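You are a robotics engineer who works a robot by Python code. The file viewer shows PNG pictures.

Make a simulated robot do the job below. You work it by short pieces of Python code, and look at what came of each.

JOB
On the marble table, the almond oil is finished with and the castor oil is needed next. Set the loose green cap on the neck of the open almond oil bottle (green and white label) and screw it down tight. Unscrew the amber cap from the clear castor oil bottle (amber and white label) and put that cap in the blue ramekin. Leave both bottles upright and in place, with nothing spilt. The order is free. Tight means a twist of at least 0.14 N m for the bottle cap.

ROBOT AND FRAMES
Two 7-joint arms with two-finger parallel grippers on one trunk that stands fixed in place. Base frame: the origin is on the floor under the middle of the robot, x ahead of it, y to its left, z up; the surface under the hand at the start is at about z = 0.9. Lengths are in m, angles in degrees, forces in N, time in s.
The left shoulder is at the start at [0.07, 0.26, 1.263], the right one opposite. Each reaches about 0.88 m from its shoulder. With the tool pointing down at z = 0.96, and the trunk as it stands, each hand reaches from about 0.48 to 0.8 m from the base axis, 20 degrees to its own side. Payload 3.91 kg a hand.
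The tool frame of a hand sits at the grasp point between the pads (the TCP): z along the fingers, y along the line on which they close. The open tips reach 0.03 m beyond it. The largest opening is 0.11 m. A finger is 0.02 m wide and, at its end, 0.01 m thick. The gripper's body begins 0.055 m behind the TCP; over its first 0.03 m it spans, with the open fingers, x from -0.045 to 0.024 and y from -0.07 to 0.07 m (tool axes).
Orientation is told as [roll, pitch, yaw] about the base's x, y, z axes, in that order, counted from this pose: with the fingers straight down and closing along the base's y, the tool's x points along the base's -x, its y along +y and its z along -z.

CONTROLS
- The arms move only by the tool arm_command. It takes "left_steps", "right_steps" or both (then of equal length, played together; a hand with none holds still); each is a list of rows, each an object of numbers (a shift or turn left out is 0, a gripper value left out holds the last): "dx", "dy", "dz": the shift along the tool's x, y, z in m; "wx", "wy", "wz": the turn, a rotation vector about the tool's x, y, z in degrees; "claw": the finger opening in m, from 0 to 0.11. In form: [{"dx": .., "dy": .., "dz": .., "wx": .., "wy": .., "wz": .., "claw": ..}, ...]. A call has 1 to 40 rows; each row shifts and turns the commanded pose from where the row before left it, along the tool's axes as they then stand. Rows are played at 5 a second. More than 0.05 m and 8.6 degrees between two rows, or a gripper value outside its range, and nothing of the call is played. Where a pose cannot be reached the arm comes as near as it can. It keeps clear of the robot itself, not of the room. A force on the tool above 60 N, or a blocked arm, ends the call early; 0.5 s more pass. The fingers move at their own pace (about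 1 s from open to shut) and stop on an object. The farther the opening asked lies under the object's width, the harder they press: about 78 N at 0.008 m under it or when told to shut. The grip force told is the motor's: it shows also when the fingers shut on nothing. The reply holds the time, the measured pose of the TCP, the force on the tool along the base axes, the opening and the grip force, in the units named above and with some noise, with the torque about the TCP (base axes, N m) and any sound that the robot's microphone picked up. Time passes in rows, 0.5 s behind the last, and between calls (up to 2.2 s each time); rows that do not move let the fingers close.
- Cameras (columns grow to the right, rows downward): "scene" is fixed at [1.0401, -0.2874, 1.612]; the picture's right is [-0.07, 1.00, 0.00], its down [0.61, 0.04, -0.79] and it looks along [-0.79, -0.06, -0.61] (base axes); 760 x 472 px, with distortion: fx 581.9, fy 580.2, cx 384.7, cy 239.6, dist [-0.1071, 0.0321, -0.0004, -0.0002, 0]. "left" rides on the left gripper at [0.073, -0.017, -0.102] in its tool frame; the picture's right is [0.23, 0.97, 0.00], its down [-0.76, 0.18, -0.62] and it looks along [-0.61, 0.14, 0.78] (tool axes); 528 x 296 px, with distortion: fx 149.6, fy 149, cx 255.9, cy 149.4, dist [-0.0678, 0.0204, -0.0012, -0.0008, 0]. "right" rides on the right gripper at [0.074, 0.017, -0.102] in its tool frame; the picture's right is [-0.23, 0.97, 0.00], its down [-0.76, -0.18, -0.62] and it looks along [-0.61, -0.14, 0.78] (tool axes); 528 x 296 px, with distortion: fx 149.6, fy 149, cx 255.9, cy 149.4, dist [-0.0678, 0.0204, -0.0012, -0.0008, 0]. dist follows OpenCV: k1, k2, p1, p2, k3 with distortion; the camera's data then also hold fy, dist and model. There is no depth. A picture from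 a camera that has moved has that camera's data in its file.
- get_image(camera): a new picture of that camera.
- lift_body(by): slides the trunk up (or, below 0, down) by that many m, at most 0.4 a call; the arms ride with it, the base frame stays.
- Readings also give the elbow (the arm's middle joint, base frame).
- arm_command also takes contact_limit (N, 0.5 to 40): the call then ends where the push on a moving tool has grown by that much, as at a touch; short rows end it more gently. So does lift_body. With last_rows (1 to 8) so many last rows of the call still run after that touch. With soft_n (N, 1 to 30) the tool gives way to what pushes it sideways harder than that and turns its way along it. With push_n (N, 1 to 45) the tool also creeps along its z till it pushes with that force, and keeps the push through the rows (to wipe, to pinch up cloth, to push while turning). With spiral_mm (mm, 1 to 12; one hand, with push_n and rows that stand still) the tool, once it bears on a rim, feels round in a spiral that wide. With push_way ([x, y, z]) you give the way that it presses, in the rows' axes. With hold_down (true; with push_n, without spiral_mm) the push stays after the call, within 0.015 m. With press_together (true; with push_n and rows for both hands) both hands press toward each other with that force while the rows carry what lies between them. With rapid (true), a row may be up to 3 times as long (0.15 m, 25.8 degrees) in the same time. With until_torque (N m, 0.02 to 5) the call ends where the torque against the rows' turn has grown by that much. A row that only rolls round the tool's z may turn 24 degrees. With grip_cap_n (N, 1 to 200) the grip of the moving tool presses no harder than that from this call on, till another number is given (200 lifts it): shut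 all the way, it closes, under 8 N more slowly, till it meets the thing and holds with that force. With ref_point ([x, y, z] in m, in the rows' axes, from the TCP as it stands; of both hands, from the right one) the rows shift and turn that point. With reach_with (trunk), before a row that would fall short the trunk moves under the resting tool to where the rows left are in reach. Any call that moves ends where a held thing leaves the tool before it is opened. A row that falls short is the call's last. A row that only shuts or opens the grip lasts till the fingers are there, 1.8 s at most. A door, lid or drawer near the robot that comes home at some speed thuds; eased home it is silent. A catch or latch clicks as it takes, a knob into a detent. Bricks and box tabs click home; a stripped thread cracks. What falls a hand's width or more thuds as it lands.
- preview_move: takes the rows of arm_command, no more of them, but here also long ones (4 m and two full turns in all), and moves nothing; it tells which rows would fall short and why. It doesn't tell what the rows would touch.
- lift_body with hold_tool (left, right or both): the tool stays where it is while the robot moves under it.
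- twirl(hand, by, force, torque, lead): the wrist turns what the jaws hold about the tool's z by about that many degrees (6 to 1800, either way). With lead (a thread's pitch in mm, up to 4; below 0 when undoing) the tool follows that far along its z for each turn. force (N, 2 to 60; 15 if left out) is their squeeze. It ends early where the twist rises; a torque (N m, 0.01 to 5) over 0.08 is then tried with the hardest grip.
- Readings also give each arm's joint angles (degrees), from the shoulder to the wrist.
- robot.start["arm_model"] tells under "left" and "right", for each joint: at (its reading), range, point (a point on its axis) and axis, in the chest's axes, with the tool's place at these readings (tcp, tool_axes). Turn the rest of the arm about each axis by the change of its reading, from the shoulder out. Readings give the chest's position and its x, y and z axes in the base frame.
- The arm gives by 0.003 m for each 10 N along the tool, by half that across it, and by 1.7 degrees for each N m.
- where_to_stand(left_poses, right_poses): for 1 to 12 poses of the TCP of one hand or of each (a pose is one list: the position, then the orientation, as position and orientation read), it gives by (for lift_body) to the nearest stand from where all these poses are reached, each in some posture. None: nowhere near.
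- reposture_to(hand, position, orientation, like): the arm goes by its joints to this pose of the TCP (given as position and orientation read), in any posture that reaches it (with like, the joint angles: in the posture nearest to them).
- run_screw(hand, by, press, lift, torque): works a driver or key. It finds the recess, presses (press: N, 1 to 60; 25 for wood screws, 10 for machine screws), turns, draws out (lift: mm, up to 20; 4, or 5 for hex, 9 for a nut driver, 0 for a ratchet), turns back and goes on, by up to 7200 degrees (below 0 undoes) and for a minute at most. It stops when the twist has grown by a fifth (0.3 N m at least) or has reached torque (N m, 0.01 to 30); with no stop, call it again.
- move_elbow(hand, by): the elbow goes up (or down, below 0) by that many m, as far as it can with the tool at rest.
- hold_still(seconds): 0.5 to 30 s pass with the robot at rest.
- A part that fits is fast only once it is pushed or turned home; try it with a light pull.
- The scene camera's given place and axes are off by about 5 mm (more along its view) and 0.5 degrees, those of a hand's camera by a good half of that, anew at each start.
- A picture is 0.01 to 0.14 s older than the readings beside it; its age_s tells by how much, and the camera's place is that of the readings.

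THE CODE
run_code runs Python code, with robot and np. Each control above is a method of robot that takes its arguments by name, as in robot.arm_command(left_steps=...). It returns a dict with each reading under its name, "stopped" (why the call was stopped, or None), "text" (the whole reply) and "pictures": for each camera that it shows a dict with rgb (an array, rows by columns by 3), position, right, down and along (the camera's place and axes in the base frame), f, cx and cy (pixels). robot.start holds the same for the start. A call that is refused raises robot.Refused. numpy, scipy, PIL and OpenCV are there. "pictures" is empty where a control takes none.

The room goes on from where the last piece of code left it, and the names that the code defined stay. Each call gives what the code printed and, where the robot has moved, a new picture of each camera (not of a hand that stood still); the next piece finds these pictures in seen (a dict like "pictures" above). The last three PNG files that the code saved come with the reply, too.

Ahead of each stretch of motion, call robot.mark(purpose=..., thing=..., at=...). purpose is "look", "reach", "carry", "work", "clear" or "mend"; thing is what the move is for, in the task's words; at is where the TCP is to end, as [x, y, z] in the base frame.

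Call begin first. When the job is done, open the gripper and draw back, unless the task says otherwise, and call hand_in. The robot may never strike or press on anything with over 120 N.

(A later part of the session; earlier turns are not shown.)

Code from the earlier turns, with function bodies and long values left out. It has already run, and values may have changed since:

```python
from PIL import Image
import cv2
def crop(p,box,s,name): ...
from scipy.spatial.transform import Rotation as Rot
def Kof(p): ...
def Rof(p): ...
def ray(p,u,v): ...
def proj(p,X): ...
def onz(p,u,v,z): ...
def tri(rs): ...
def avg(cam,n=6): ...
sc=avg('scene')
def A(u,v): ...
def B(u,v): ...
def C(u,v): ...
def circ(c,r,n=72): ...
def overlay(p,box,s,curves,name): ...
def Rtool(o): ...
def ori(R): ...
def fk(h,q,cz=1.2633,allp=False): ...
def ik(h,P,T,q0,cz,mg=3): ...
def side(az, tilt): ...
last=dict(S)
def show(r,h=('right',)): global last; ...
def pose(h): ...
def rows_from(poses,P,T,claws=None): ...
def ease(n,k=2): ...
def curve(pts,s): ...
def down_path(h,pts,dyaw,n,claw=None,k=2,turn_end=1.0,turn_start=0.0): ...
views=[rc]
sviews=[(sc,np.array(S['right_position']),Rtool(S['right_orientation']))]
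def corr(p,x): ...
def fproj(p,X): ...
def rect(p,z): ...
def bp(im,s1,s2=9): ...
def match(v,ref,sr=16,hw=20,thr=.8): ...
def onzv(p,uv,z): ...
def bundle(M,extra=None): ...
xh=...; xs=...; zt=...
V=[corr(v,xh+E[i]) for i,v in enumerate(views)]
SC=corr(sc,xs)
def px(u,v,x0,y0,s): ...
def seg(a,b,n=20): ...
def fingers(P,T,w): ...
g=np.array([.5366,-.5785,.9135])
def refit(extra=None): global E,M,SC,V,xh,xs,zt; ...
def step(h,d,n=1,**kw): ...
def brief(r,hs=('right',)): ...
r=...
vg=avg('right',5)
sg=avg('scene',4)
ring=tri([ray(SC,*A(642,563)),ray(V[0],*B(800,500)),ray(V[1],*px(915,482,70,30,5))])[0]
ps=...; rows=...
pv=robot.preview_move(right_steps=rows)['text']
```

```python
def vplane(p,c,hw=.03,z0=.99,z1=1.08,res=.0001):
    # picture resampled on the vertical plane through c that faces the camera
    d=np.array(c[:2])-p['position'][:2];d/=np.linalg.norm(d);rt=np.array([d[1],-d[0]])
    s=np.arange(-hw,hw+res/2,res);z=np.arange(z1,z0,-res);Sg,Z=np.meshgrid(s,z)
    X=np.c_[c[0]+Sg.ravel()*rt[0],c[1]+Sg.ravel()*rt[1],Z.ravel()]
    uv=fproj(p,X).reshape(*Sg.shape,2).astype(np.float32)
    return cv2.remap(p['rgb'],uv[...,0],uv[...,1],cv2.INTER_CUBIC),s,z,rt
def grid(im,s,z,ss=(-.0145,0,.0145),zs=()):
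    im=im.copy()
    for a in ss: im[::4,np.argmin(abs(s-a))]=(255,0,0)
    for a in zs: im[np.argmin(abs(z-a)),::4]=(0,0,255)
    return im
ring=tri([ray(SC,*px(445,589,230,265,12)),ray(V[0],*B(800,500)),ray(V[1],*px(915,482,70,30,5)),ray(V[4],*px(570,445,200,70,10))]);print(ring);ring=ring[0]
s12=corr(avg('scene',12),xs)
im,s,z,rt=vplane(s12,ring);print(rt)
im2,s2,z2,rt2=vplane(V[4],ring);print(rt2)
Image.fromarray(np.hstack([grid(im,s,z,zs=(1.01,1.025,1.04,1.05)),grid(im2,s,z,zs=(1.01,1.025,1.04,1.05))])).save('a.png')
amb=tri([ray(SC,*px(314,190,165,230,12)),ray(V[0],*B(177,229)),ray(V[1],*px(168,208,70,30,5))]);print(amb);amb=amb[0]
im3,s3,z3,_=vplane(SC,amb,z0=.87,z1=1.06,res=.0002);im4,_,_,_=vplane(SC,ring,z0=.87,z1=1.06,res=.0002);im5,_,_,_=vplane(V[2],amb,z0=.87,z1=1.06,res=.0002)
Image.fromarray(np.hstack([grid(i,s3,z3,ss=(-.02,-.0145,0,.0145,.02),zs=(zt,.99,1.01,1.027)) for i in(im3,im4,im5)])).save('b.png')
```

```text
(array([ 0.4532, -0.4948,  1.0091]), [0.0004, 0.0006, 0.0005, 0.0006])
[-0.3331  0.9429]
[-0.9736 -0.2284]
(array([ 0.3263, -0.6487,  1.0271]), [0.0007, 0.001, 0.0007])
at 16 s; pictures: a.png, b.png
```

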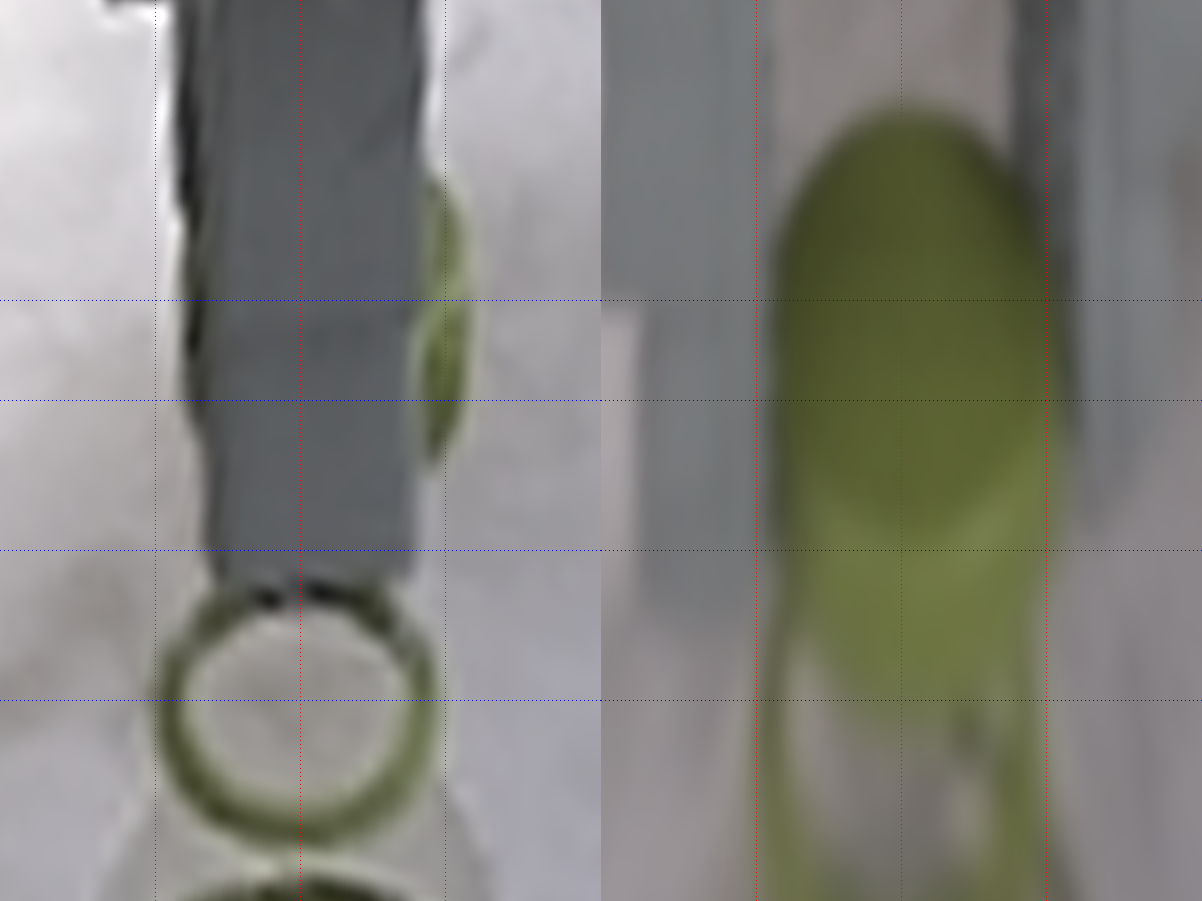

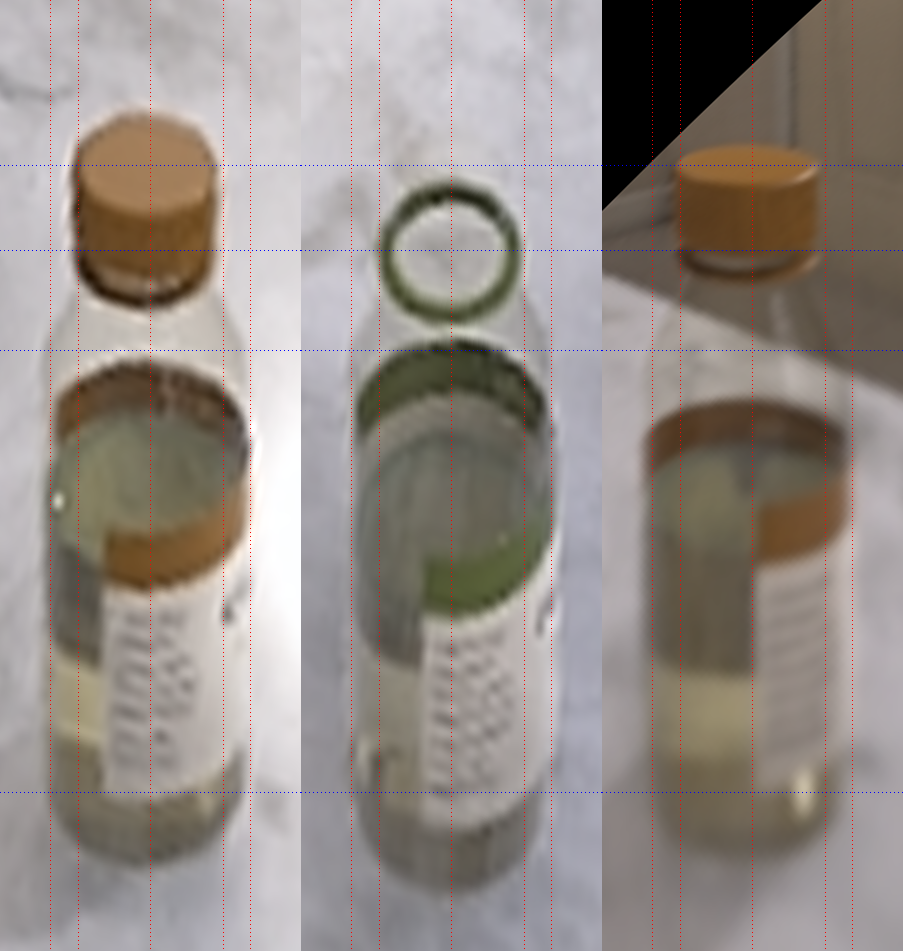

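```python
brief(robot.arm_command(right_steps=step('right',[.0025,-.0021,-.009],3)))
def look(c,name='a.png',z0=.99,z1=1.08,zs=(1.01,1.015,1.027,1.04),n=6):
    global vs,vh
    vs=avg('scene',n);vh=avg('right',n)
    im,s,z,rt=vplane(corr(vs,xs),c,z0=z0,z1=z1);im2,_,_,rt2=vplane(corr(vh,xh),c,z0=z0,z1=z1);print(rt,rt2)
    Image.fromarray(np.hstack([grid(im,s,z,zs=zs),grid(im2,s,z,zs=zs)])).save(name)
look(ring)
```

```text
clock: 16.6 | right_position: [0.4538, -0.4965, 1.062] | right_orientation: [0.2, -0.2, -65.3] | right_ft_force: [0.2, -0.7, 0.1] | right_ft_torque: [-0.01, -0.01, 0.01] | right_gripper_width: 0.0276 | right_grasp_force: 46.2 | right_joint angles: [-24.4, 137.2, 9.9, 104.9, -55.6, 34.5, -163.9] | right joints allow a turn about the tool's z of: [340.0, -10.0]
stopped None
[-0.3331  0.9429] [-0.9794 -0.2017]
at 17 s; pictures: scene, right, a.png
```

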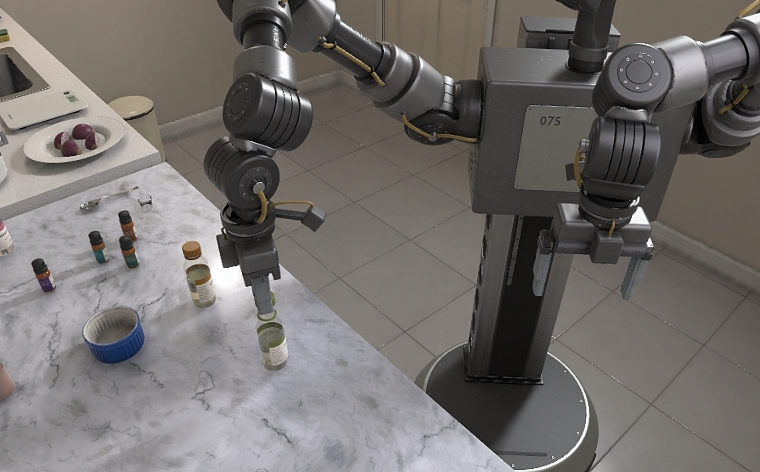

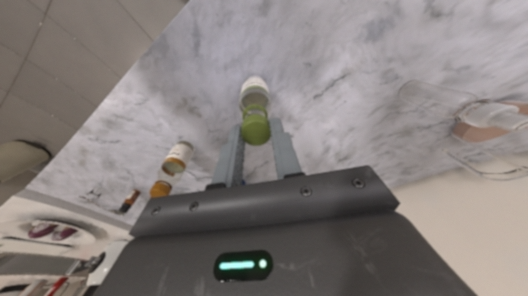

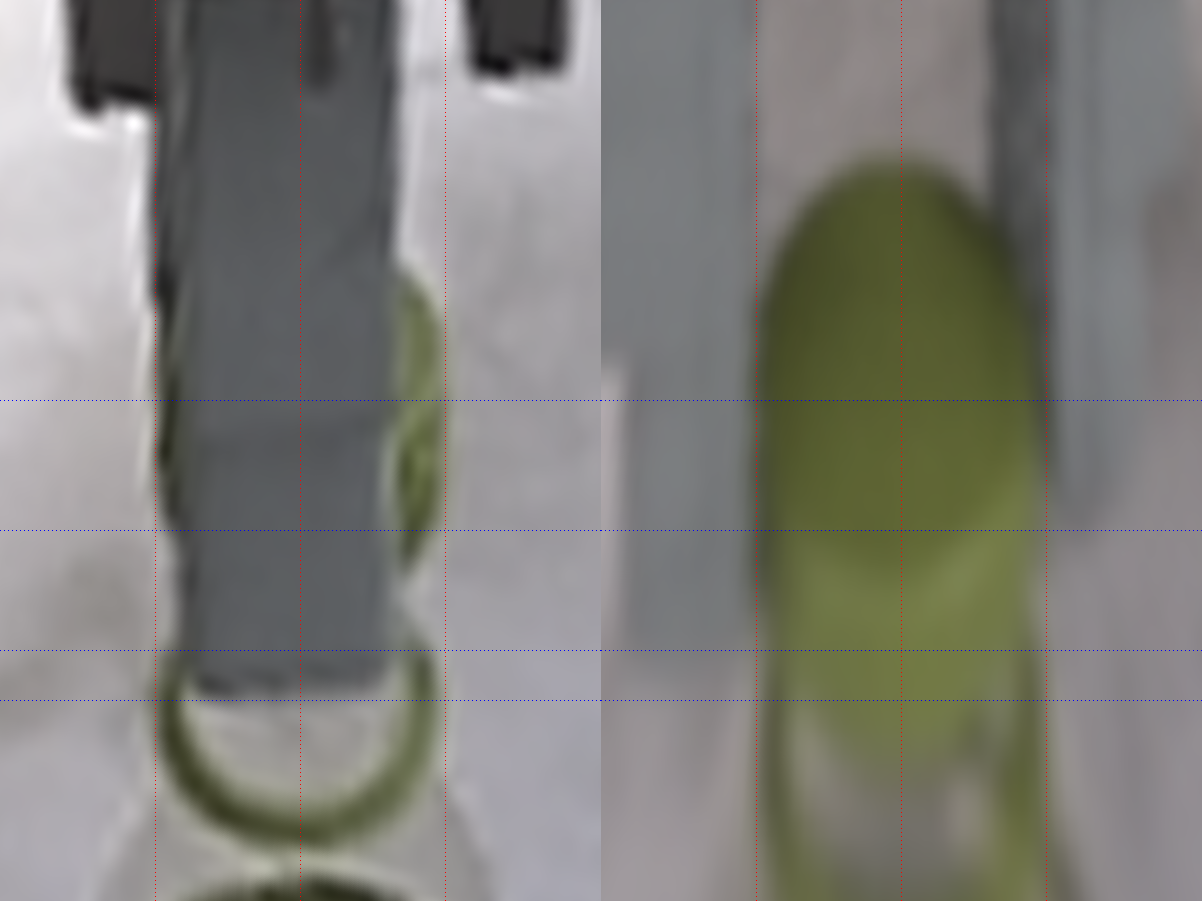

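```python
brief(robot.arm_command(right_steps=step('right',[-.0004,-.0001,-.018],9),contact_limit=4))
look(ring)
```

```text
clock: 19.0 | right_position: [0.4544, -0.498, 1.0468] | right_orientation: [0.2, -0.2, -65.3] | right_ft_force: [0.1, -0.1, 0.7] | right_ft_torque: [0.05, 0.0, 0.03] | right_gripper_width: 0.0276 | right_grasp_force: 45.4 | right_joint angles: [-25.8, 136.3, 9.8, 105.7, -54.4, 32.5, -163.3] | right joints allow a turn about the tool's z of: [340.0, -10.0] | stopped in row 9 (right hand): the force on the tool changed by as much as was asked; the commanded pose now lies on the row's line, as far along as the tool got
stopped stopped in row 9 (right hand): the force on the tool changed by as much as was asked; the commanded pose now lies on the row's line, as far along as the tool got
[-0.3331  0.9429] [-0.9766 -0.2149]
at 19 s; pictures: scene, right, a.png
```

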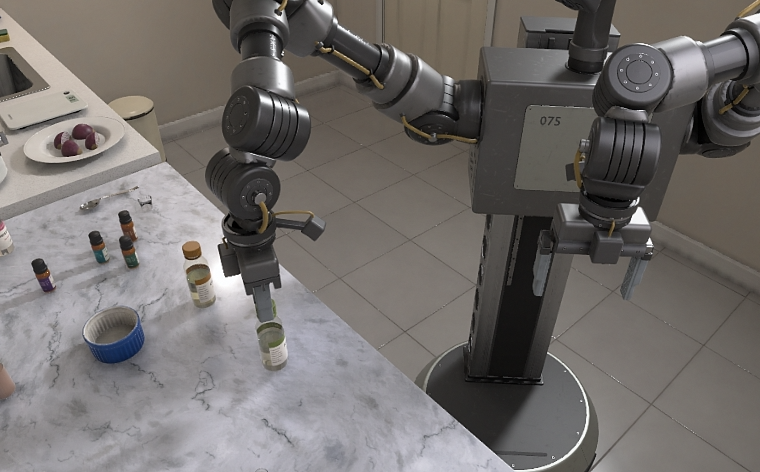

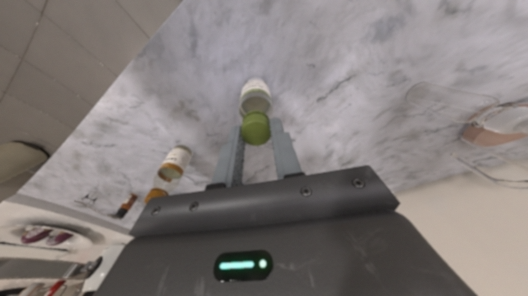

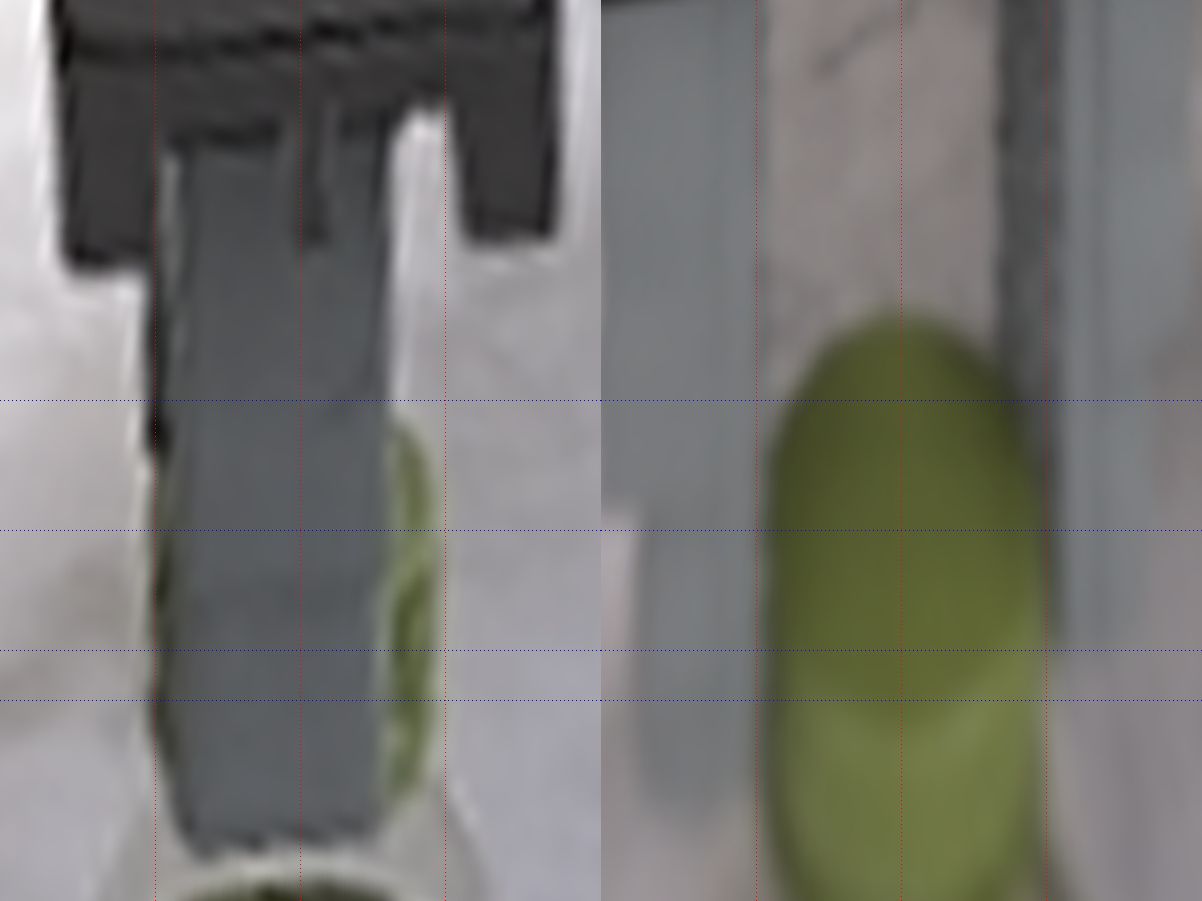

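```python
robot.mark(purpose='work',thing='screw the green cap onto the almond oil bottle',at=[0.454,-0.497,1.043])
def label(c,name='b.png',others=()):
    ims=[]
    for p in [sc]+list(others)+[vs]:
        im,s,z,_=vplane(corr(p,xs),c,z0=.87,z1=1.06,res=.0002);ims.append(grid(im,s,z,ss=(-.02,0,.02),zs=(zt,1.01,1.027)))
    Image.fromarray(np.hstack(ims)).save(name)
hist=[vs]
REF=[0.002,0,0.025]
r=brief(robot.arm_command(right_steps=[dict()]*3+[dict(wz=4.)]+[dict(wz=8.5)]*10,push_n=15,until_torque=0.15,ref_point=REF))
look(ring);label(ring,others=hist);hist.append(vs)
```

```text
clock: 22.4 | right_position: [0.45, -0.4962, 1.046] | right_orientation: [0.3, 0.0, -153.6] | right_ft_force: [-1.5, -1.5, 13.7] | right_ft_torque: [0.01, 0.17, 0.03] | right_gripper_width: 0.0276 | right_grasp_force: 46.5 | right_joint angles: [-27.7, 131.6, 17.6, 105.7, -63.1, 29.8, -76.7] | right joints allow a turn about the tool's z of: [250.0, -100.0]
stopped None
[-0.3331  0.9429] [-0.2408  0.9706]
at 22 s; pictures: scene, right, a.png, b.png
```

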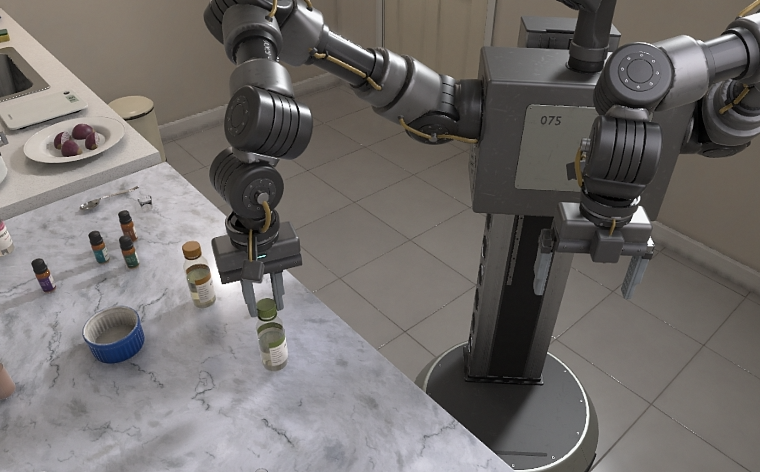

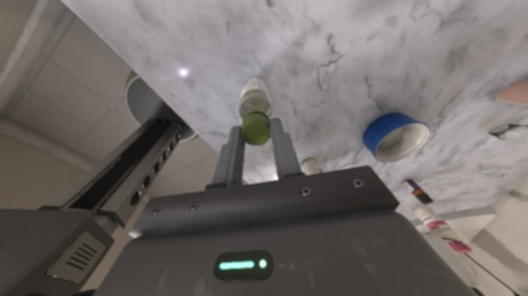

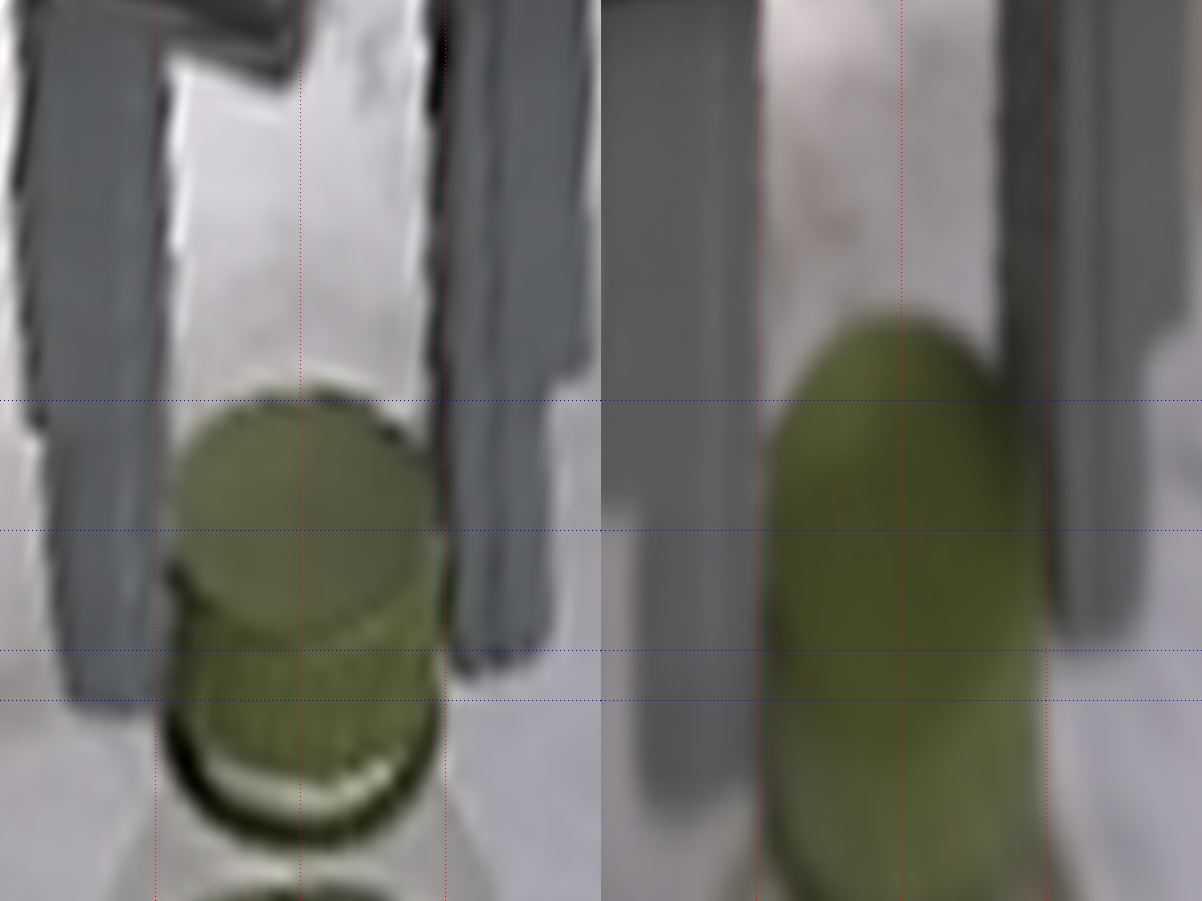

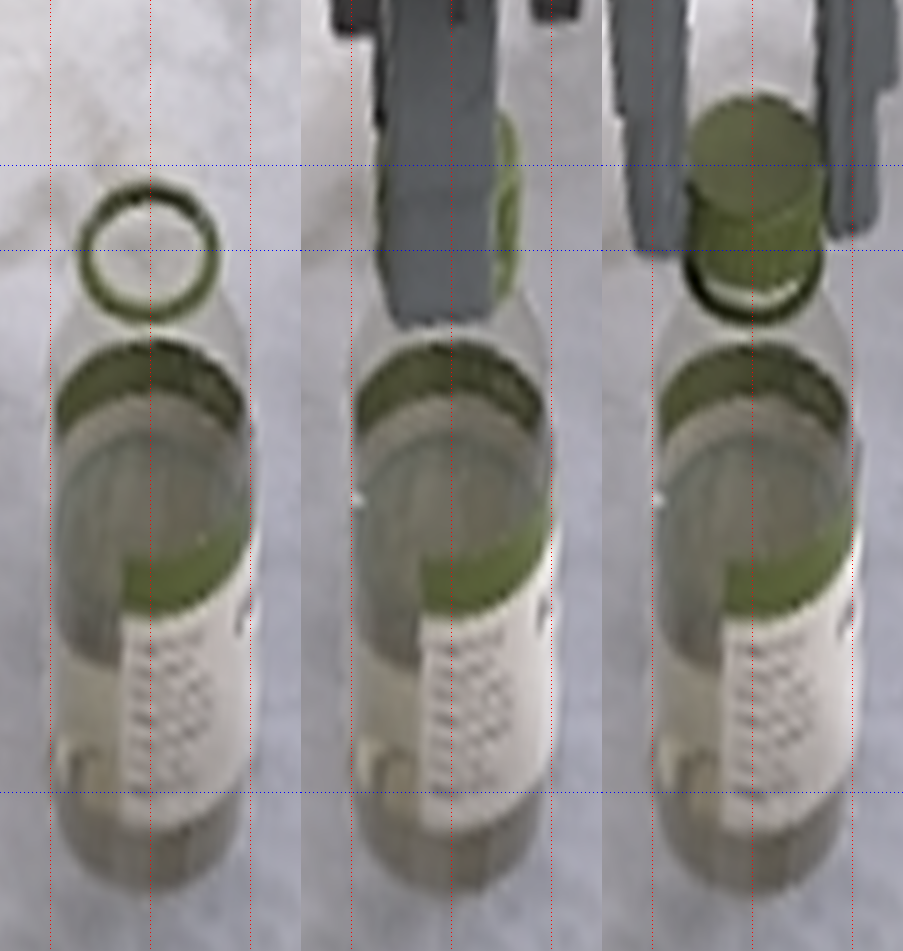

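```python
r=brief(robot.arm_command(right_steps=[dict(wz=4.)]+[dict(wz=8.5)]*20,push_n=22,until_torque=0.10,ref_point=REF))
look(ring);label(ring,others=hist[-1:]);hist.append(vs)
```

```text
clock: 27.3 | right_position: [0.4561, -0.4947, 1.0442] | right_orientation: [0.2, -0.1, 35.3] | right_ft_force: [0.2, 0.5, 2.6] | right_ft_torque: [0.05, 0.05, 0.0] | right_gripper_width: 0.0276 | right_grasp_force: 45.7 | right_joint angles: [-33.1, 126.5, 30.3, 103.4, -73.9, 27.0, 91.6] | right joints allow a turn about the tool's z of: [80.0, -270.0] | stopped in row 21 (right hand): the torque grew by the amount asked; the commanded pose is now the measured one
stopped stopped in row 21 (right hand): the torque grew by the amount asked; the commanded pose is now the measured one
[-0.3331  0.9429] [ 0.4113 -0.9115]
at 27 s; pictures: scene, right, a.png, b.png
```

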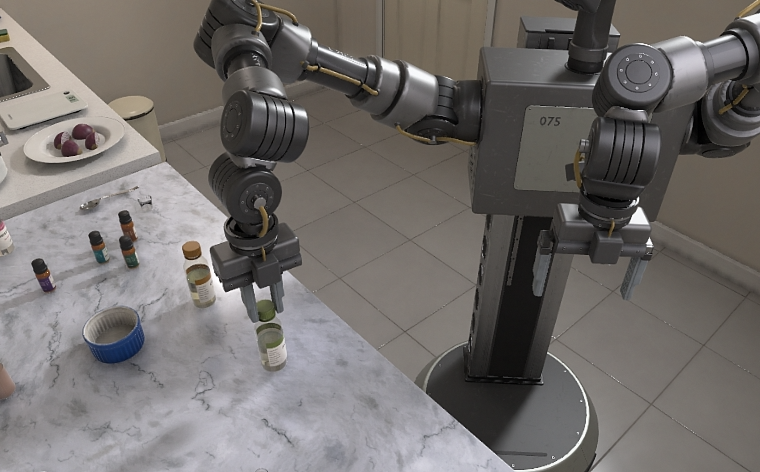

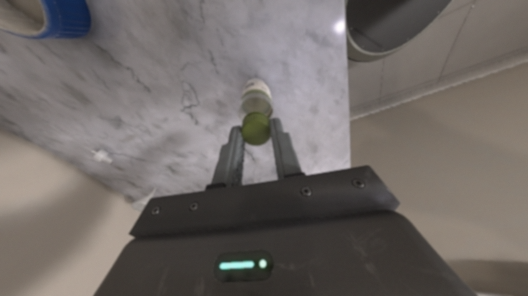

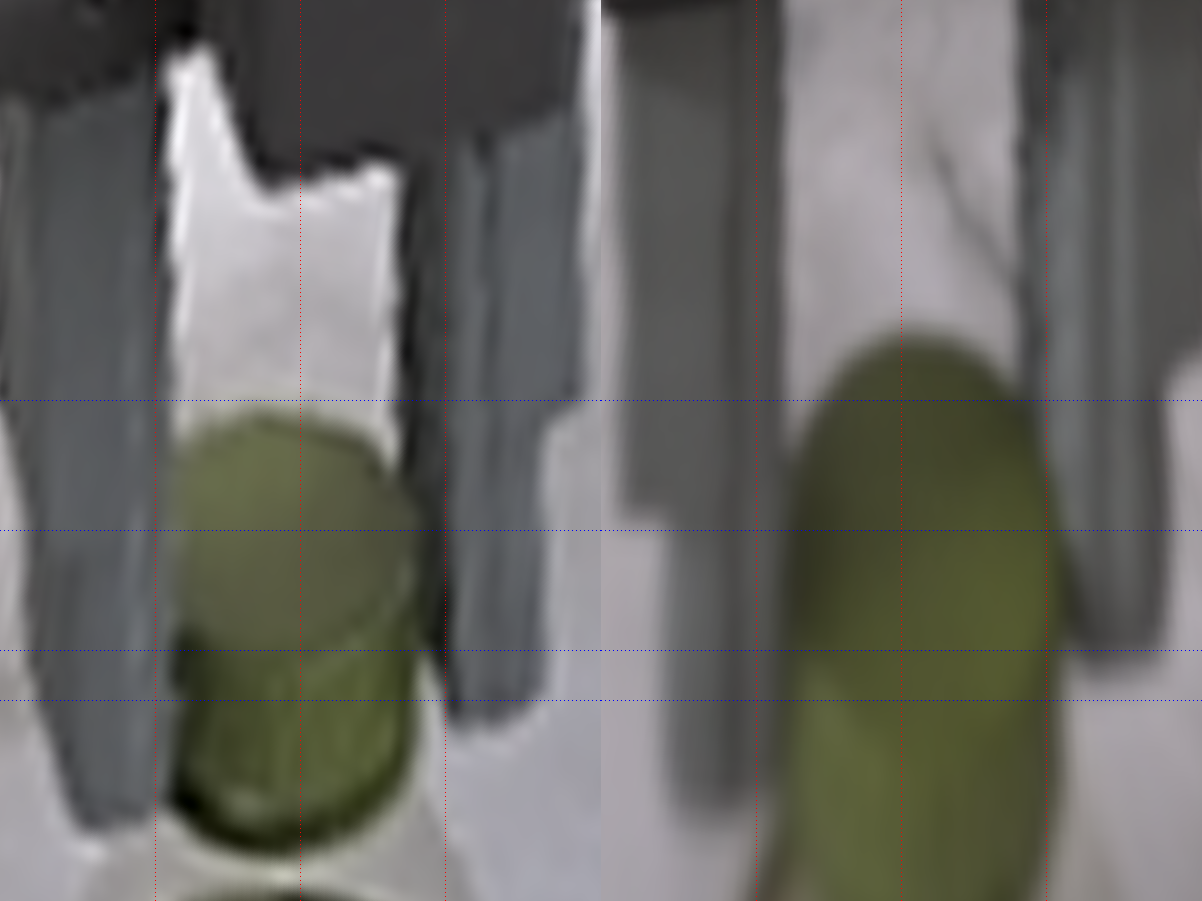

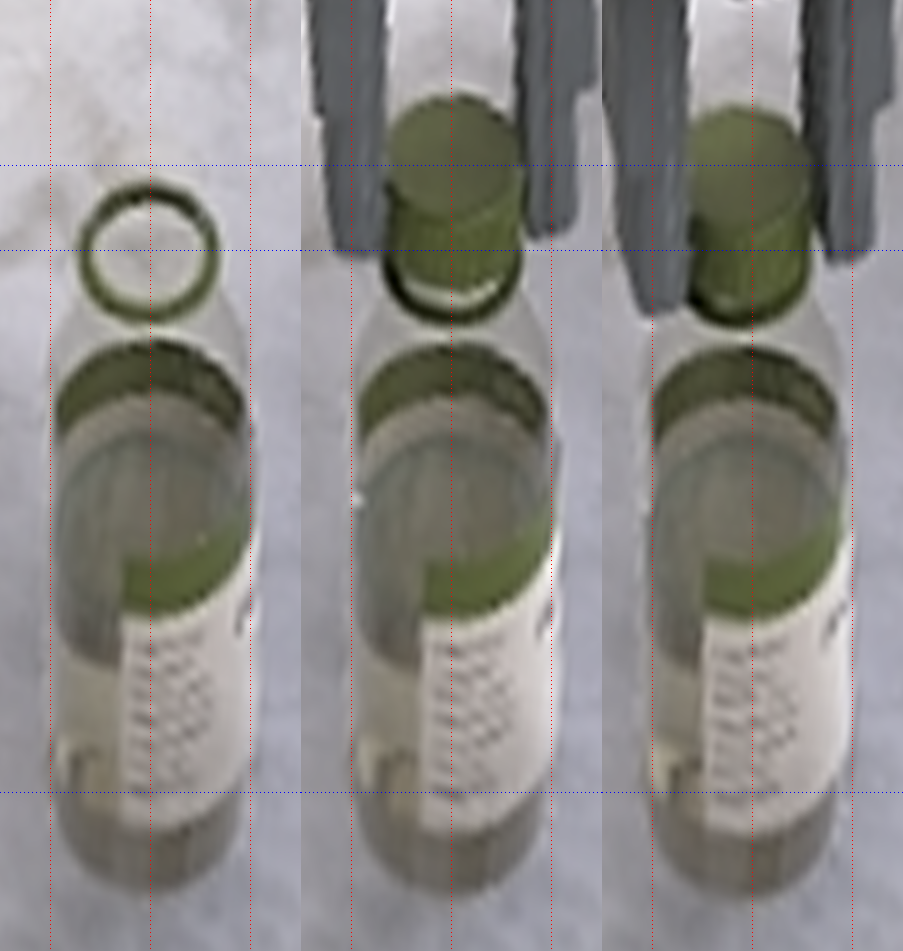

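```python
r=brief(robot.arm_command(right_steps=[dict()]*7+[dict(wz=1.25)]*8,push_n=42,until_torque=0.28,ref_point=[0.0012,0,0.025],grip_cap_n=75))
look(ring);label(ring,others=hist[-1:]);hist.append(vs)
```

```text
clock: 32.0 | right_position: [0.4557, -0.4907, 1.0432] | right_orientation: [-1.0, 0.1, 25.4] | right_ft_force: [-1.4, -4.4, 42.5] | right_ft_torque: [-0.27, 0.3, 0.1] | right_gripper_width: 0.0271 | right_grasp_force: 76.4 | right_joint angles: [-34.2, 126.6, 30.8, 103.5, -73.8, 25.8, 102.0] | right joints allow a turn about the tool's z of: [70.0, -280.0]
stopped None
[-0.3331  0.9429] [ 0.1851 -0.9827]
at 32 s; pictures: scene, right, left, a.png, b.png
```

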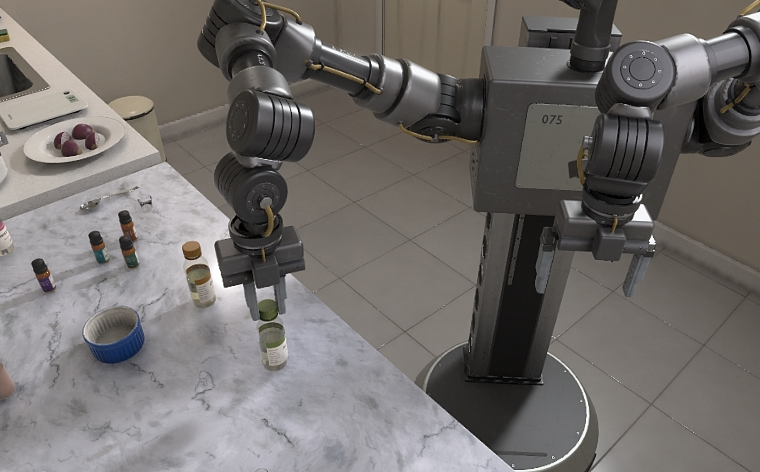

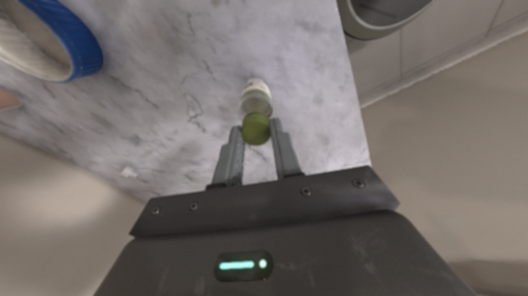

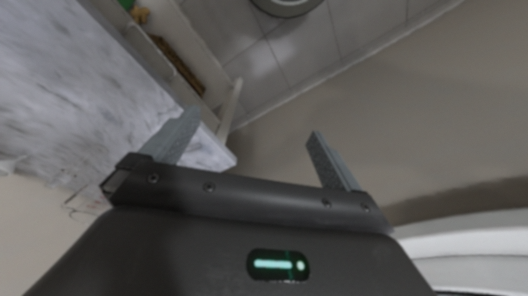

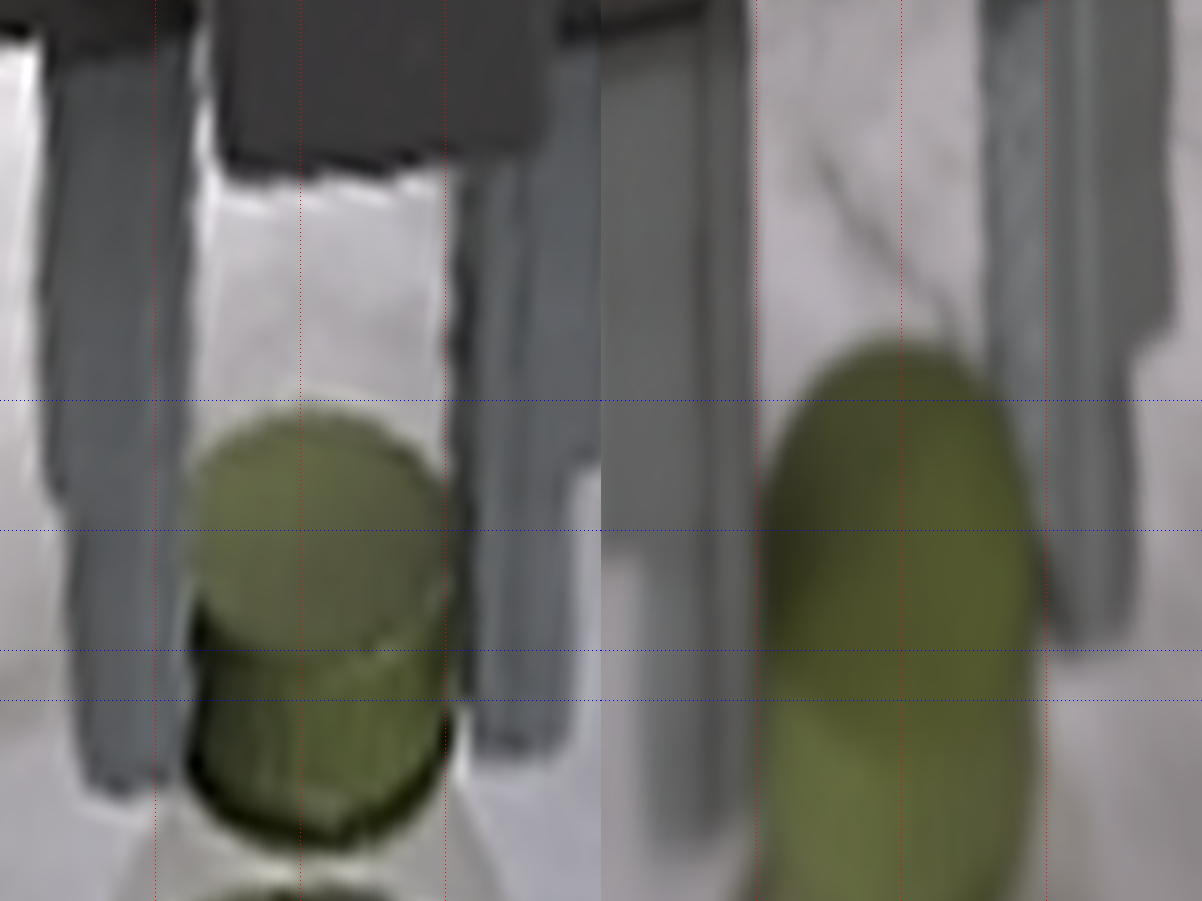

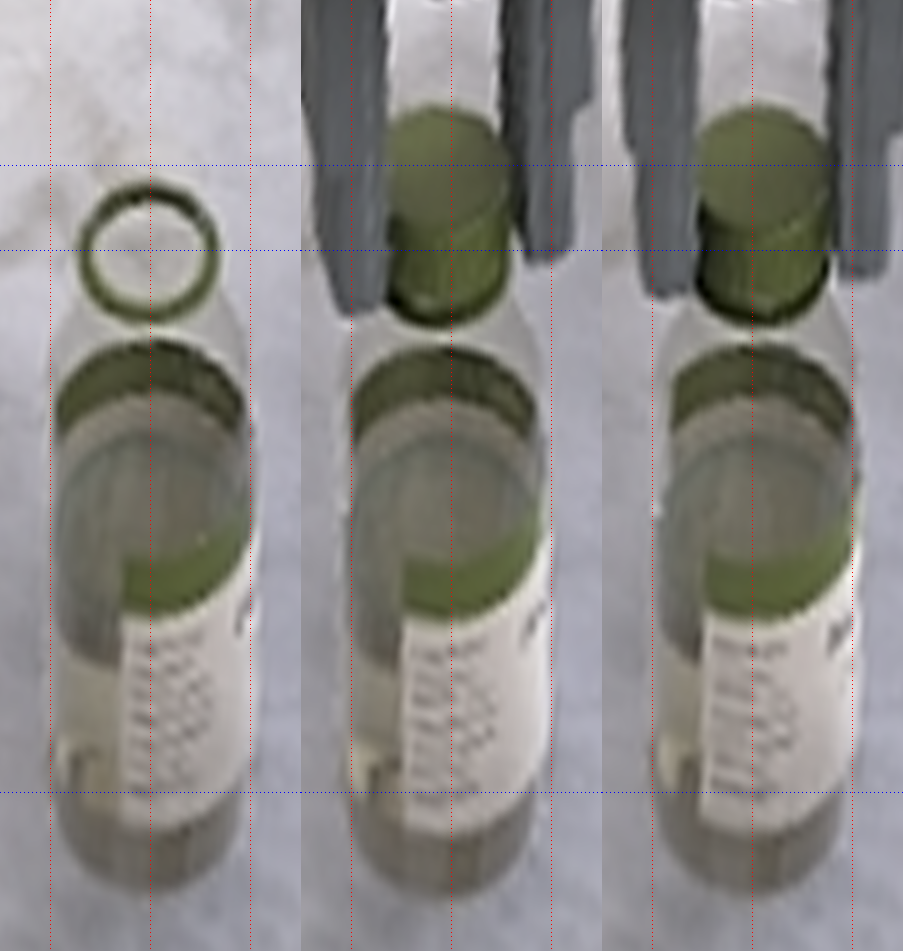

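```python
cz=1.163
for H in [[.46,-.42],[.465,-.40],[.47,-.385],[.48,-.37]]:
    for az in [-80,-70,-60]:
        T=side(az,10);P=np.r_[H,.95]-T[:,2]*.01
        q,e=ik('left',P,T,np.array([80,-16,-103,60,0,0,-95.]),cz,mg=2);print(H,az,q.round(0),round(e,1))
def free_path(h,pts,T1,n,claw=None,k=2,turn_end=1.):
    P,T=pose(h);s=ease(n,k);ps=curve([P]+list(pts),s);w=Rot.from_matrix(T.T@T1).as_rotvec()
    poses=[(p,T@Rot.from_rotvec(w*min(1,a/turn_end)).as_matrix()) for p,a in zip(ps,s)]
    rows=rows_from(poses,P,T,[claw]*n)
    print('max step',max(np.linalg.norm([r['dx'],r['dy'],r['dz']]) for r in rows),max(np.linalg.norm([r['wx'],r['wy'],r['wz']]) for r in rows))
    return rows,poses
H=np.array([.47,-.39,.95]);TL=side(-72,10);PL=H-TL[:,2]*.01
lrows,lposes=free_path('left',[[.45,-.2,1.09],PL-TL[:,2]*.04+[0,0,.03],PL],TL,18,claw=.08,turn_end=.85)
q=np.array(last['left_joint angles'])
for p,t in lposes:
    q,e=ik('left',p,t,q,cz,mg=2);pts=fk('left',q,cz,True)[2]
    low=min((p+t@np.array(c))[2] for c in [[-.045,0,-.055],[-.024,.07,-.055],[-.024,-.07,-.055],[-.01,.05,.03],[-.01,-.05,.03]])
    print(p,q.round(0),round(e,1),'wrist',pts[5],'low',round(low,3))
print(robot.preview_move(left_steps=lrows)['text'])
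```

```text
[0.46, -0.42] -80 [  64.  -21.  -90.   65.   -4.   -9. -115.] 15.8
[0.46, -0.42] -70 [  61.  -21.  -90.   69.    1.  -21. -117.] 20.0
[0.46, -0.42] -60 [  59.  -21.  -91.   73.    7.  -31. -120.] 31.5
[0.465, -0.4] -80 [  70.  -21. -100.   64.    2.   -8. -104.] 0.0
[0.465, -0.4] -70 [  61.  -21.  -90.   69.    1.  -22. -117.] 1.2
[0.465, -0.4] -60 [  59.  -21.  -91.   73.    8.  -33. -120.] 13.4
[0.47, -0.385] -80 [  71.  -18. -100.   67.    2.   -8. -104.] 0.0
[0.47, -0.385] -70 [  69.  -19. -100.   72.    6.  -23. -105.] 0.0
[0.47, -0.385] -60 [  60.  -21.  -92.   73.    9.  -35. -119.] 0.0
[0.48, -0.37] -80 [  75.  -17. -105.   69.    6.   -8.  -99.] 0.0
[0.48, -0.37] -70 [  73.  -18. -105.   73.    8.  -23.  -99.] 0.0
[0.48, -0.37] -60 [  68.  -19. -101.   75.   10.  -36. -106.] 0.0
max step 0.023430540722546907 9.297543759301218
[ 0.4502 -0.0594  1.1121] [ 133.   -8. -109.   89.  -61.   44. -166.] 0.0 wrist [ 0.4538 -0.0527  1.3019] low 1.08
[ 0.4502 -0.0748  1.1094] [ 131.   -7. -107.   88.  -60.   44. -162.] 0.0 wrist [ 0.4615 -0.0556  1.2981] low 1.074
[ 0.4502 -0.0978  1.105 ] [ 126.   -6. -104.   86.  -59.   42. -154.] 0.0 wrist [ 0.4712 -0.0591  1.2898] low 1.066
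[ 0.4503 -0.1207  1.1   ] [ 122.   -5. -100.   85.  -57.   39. -147.] 0.0 wrist [ 0.4783 -0.062   1.2785] low 1.057
[ 0.4504 -0.1434  1.0944] [ 117.   -4.  -97.   84.  -54.   35. -139.] 0.0 wrist [ 0.4827 -0.0648  1.2643] low 1.049
[ 0.4505 -0.166   1.0879] [ 112.   -3.  -93.   85.  -51.   30. -132.] 0.0 wrist [ 0.4843 -0.068   1.2472] low 1.042
[ 0.4507 -0.1882  1.0806] [ 107.   -3.  -91.   86.  -48.   24. -126.] 0.0 wrist [ 0.4831 -0.072   1.2274] low 1.034
[ 0.451  -0.2101  1.0723] [ 102.   -3.  -88.   87.  -45.   17. -120.] 0.0 wrist [ 0.479  -0.0773  1.2052] low 1.027
[ 0.4514 -0.2315  1.0627] [  97.   -3.  -87.   88.  -41.   10. -115.] 0.0 wrist [ 0.4722 -0.084   1.1807] low 1.02
[ 0.4518 -0.2522  1.0517] [  92.   -4.  -86.   89.  -37.    2. -111.] 0.0 wrist [ 0.463  -0.0925  1.154 ] low 1.012
[ 0.4524 -0.2719  1.0391] [  87.   -5.  -85.   90.  -32.   -6. -109.] 0.0 wrist [ 0.4516 -0.1027  1.1254] low 1.003
[ 0.4533 -0.2909  1.0254] [  81.   -6.  -86.   90.  -26.  -13. -108.] 0.0 wrist [ 0.4384 -0.1151  1.096 ] low 0.995
[ 0.4546 -0.3097  1.0115] [  75.   -8.  -86.   88.  -19.  -20. -109.] 0.0 wrist [ 0.4241 -0.1305  1.0667] low 0.985
[ 0.4564 -0.3282  0.9972] [  69.  -10.  -87.   86.  -10.  -25. -111.] 0.0 wrist [ 0.4091 -0.1488  1.0382] low 0.965
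[ 0.459  -0.3463  0.9826] [  65.  -13.  -88.   82.   -3.  -26. -113.] 0.0 wrist [ 0.4011 -0.1684  1.0155] low 0.948
[ 0.4624 -0.3639  0.9674] [  64.  -16.  -90.   76.   -2.  -23. -114.] 0.0 wrist [ 0.4045 -0.1859  1.0004] low 0.933
[ 0.4653 -0.3752  0.957 ] [  63.  -18.  -90.   72.   -1.  -21. -115.] 0.0 wrist [ 0.4074 -0.1972  0.99  ] low 0.922
[ 0.467  -0.3806  0.9517] [  63.  -19.  -91.   70.   -0.  -20. -115.] 0.0 wrist [ 0.4091 -0.2027  0.9847] low 0.917
every row is in reach
at 32 s; pictures: scene
```

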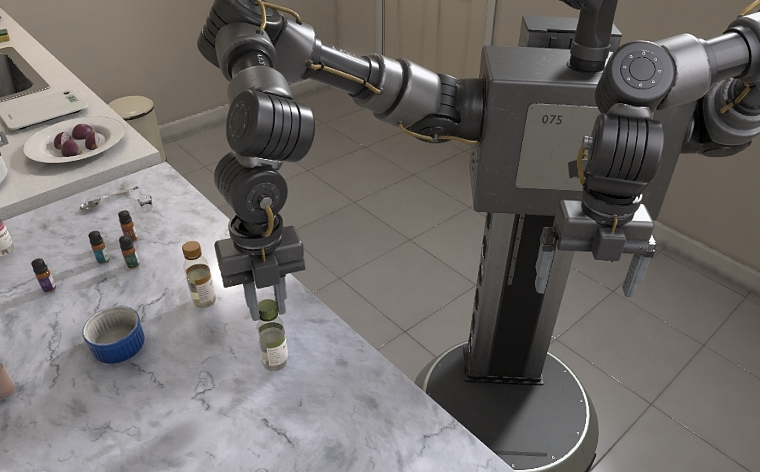

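```python
H=np.array([.473,-.383,.955]);TL=side(-75,10);PL=H-TL[:,2]*.01
last['left_position']=[0.4537,-0.054,1.112];last['left_orientation']=[0,0,0]   # unloaded pose
lrows,lposes=free_path('left',[[.45,-.2,1.09],PL-TL[:,2]*.04+[0,0,.03],PL],TL,19,claw=.08,turn_end=.9)
last['right_position']=[0.456,-0.4935,1.0435];last['right_orientation']=[0,0,25.4]
Tr=Rtool([0,0,25.4]);PR=np.r_[H[:2],1.066]-Tr[:,0]*.0015
up=[dict(dz=-.004)]*4
last['right_position']=[0.456,-0.4935,1.0595]
rr,ps=down_path('right',[[0.458,-0.49,1.07],[.483,-.43,1.07],PR],0,15,k=4)
rrows=up+rr
print(ps)
pv=robot.preview_move(left_steps=lrows,right_steps=rrows)['text'];print(pv)
if 'every row' in pv:
    robot.mark(purpose='carry',thing='almond oil bottle to the holding left hand',at=[float(PR[0]),float(PR[1]),1.044])
    r=brief(robot.arm_command(left_steps=lrows,right_steps=rrows),('left','right'))
    vs=avg('scene',4);vl=avg('left',4)
    crop(vs,(250,220,470,420),5,'a.png');crop(vl,(130,0,400,220),4,'b.png')
```

```text
max step 0.02139493377027042 8.13112815676841
max step 0.010782541844404619 0.0
[[ 0.4565 -0.4926  1.0614]
 [ 0.4578 -0.4898  1.0643]
 [ 0.4602 -0.4844  1.067 ]
 [ 0.4635 -0.4767  1.0689]
 [ 0.4677 -0.4668  1.0699]
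 [ 0.4718 -0.4568  1.07  ]
 [ 0.4748 -0.4465  1.0698]
 [ 0.4768 -0.4359  1.0695]
 [ 0.4777 -0.4252  1.069 ]
 [ 0.4778 -0.4144  1.0684]
 [ 0.4772 -0.4037  1.0677]
 [ 0.4763 -0.3951  1.067 ]
 [ 0.4754 -0.3887  1.0665]
 [ 0.4747 -0.3845  1.0662]
 [ 0.4744 -0.3824  1.066 ]]
every row is in reach
clock: 36.2 | left_position: [0.4711, -0.3732, 0.9566] | left_orientation: [-0.2, 80.0, 104.8] | left_ft_force: [-0.4, 1.0, 0.5] | left_ft_torque: [0.02, -0.02, 0.02] | left_gripper_width: 0.0802 | left_grasp_force: 0.0 | left_joint angles: [63.1, -17.6, -87.8, 70.5, -4.1, -16.0, -116.1] | right_position: [0.4772, -0.3827, 1.0452] | right_orientation: [-0.1, 0.0, 25.2] | right_ft_force: [0.1, -0.3, -0.3] | right_ft_torque: [0.01, -0.01, -0.01] | right_gripper_width: 0.0271 | right_grasp_force: 76.7 | right_joint angles: [-39.4, 136.7, 39.3, 111.0, -66.9, 27.9, 122.3] | left joints allow a turn about the tool's z of: [90.0, -40.0] | right joints allow a turn about the tool's z of: [50.0, -290.0]
stopped None
at 36 s; pictures: scene, right, left, a.png, b.png
```

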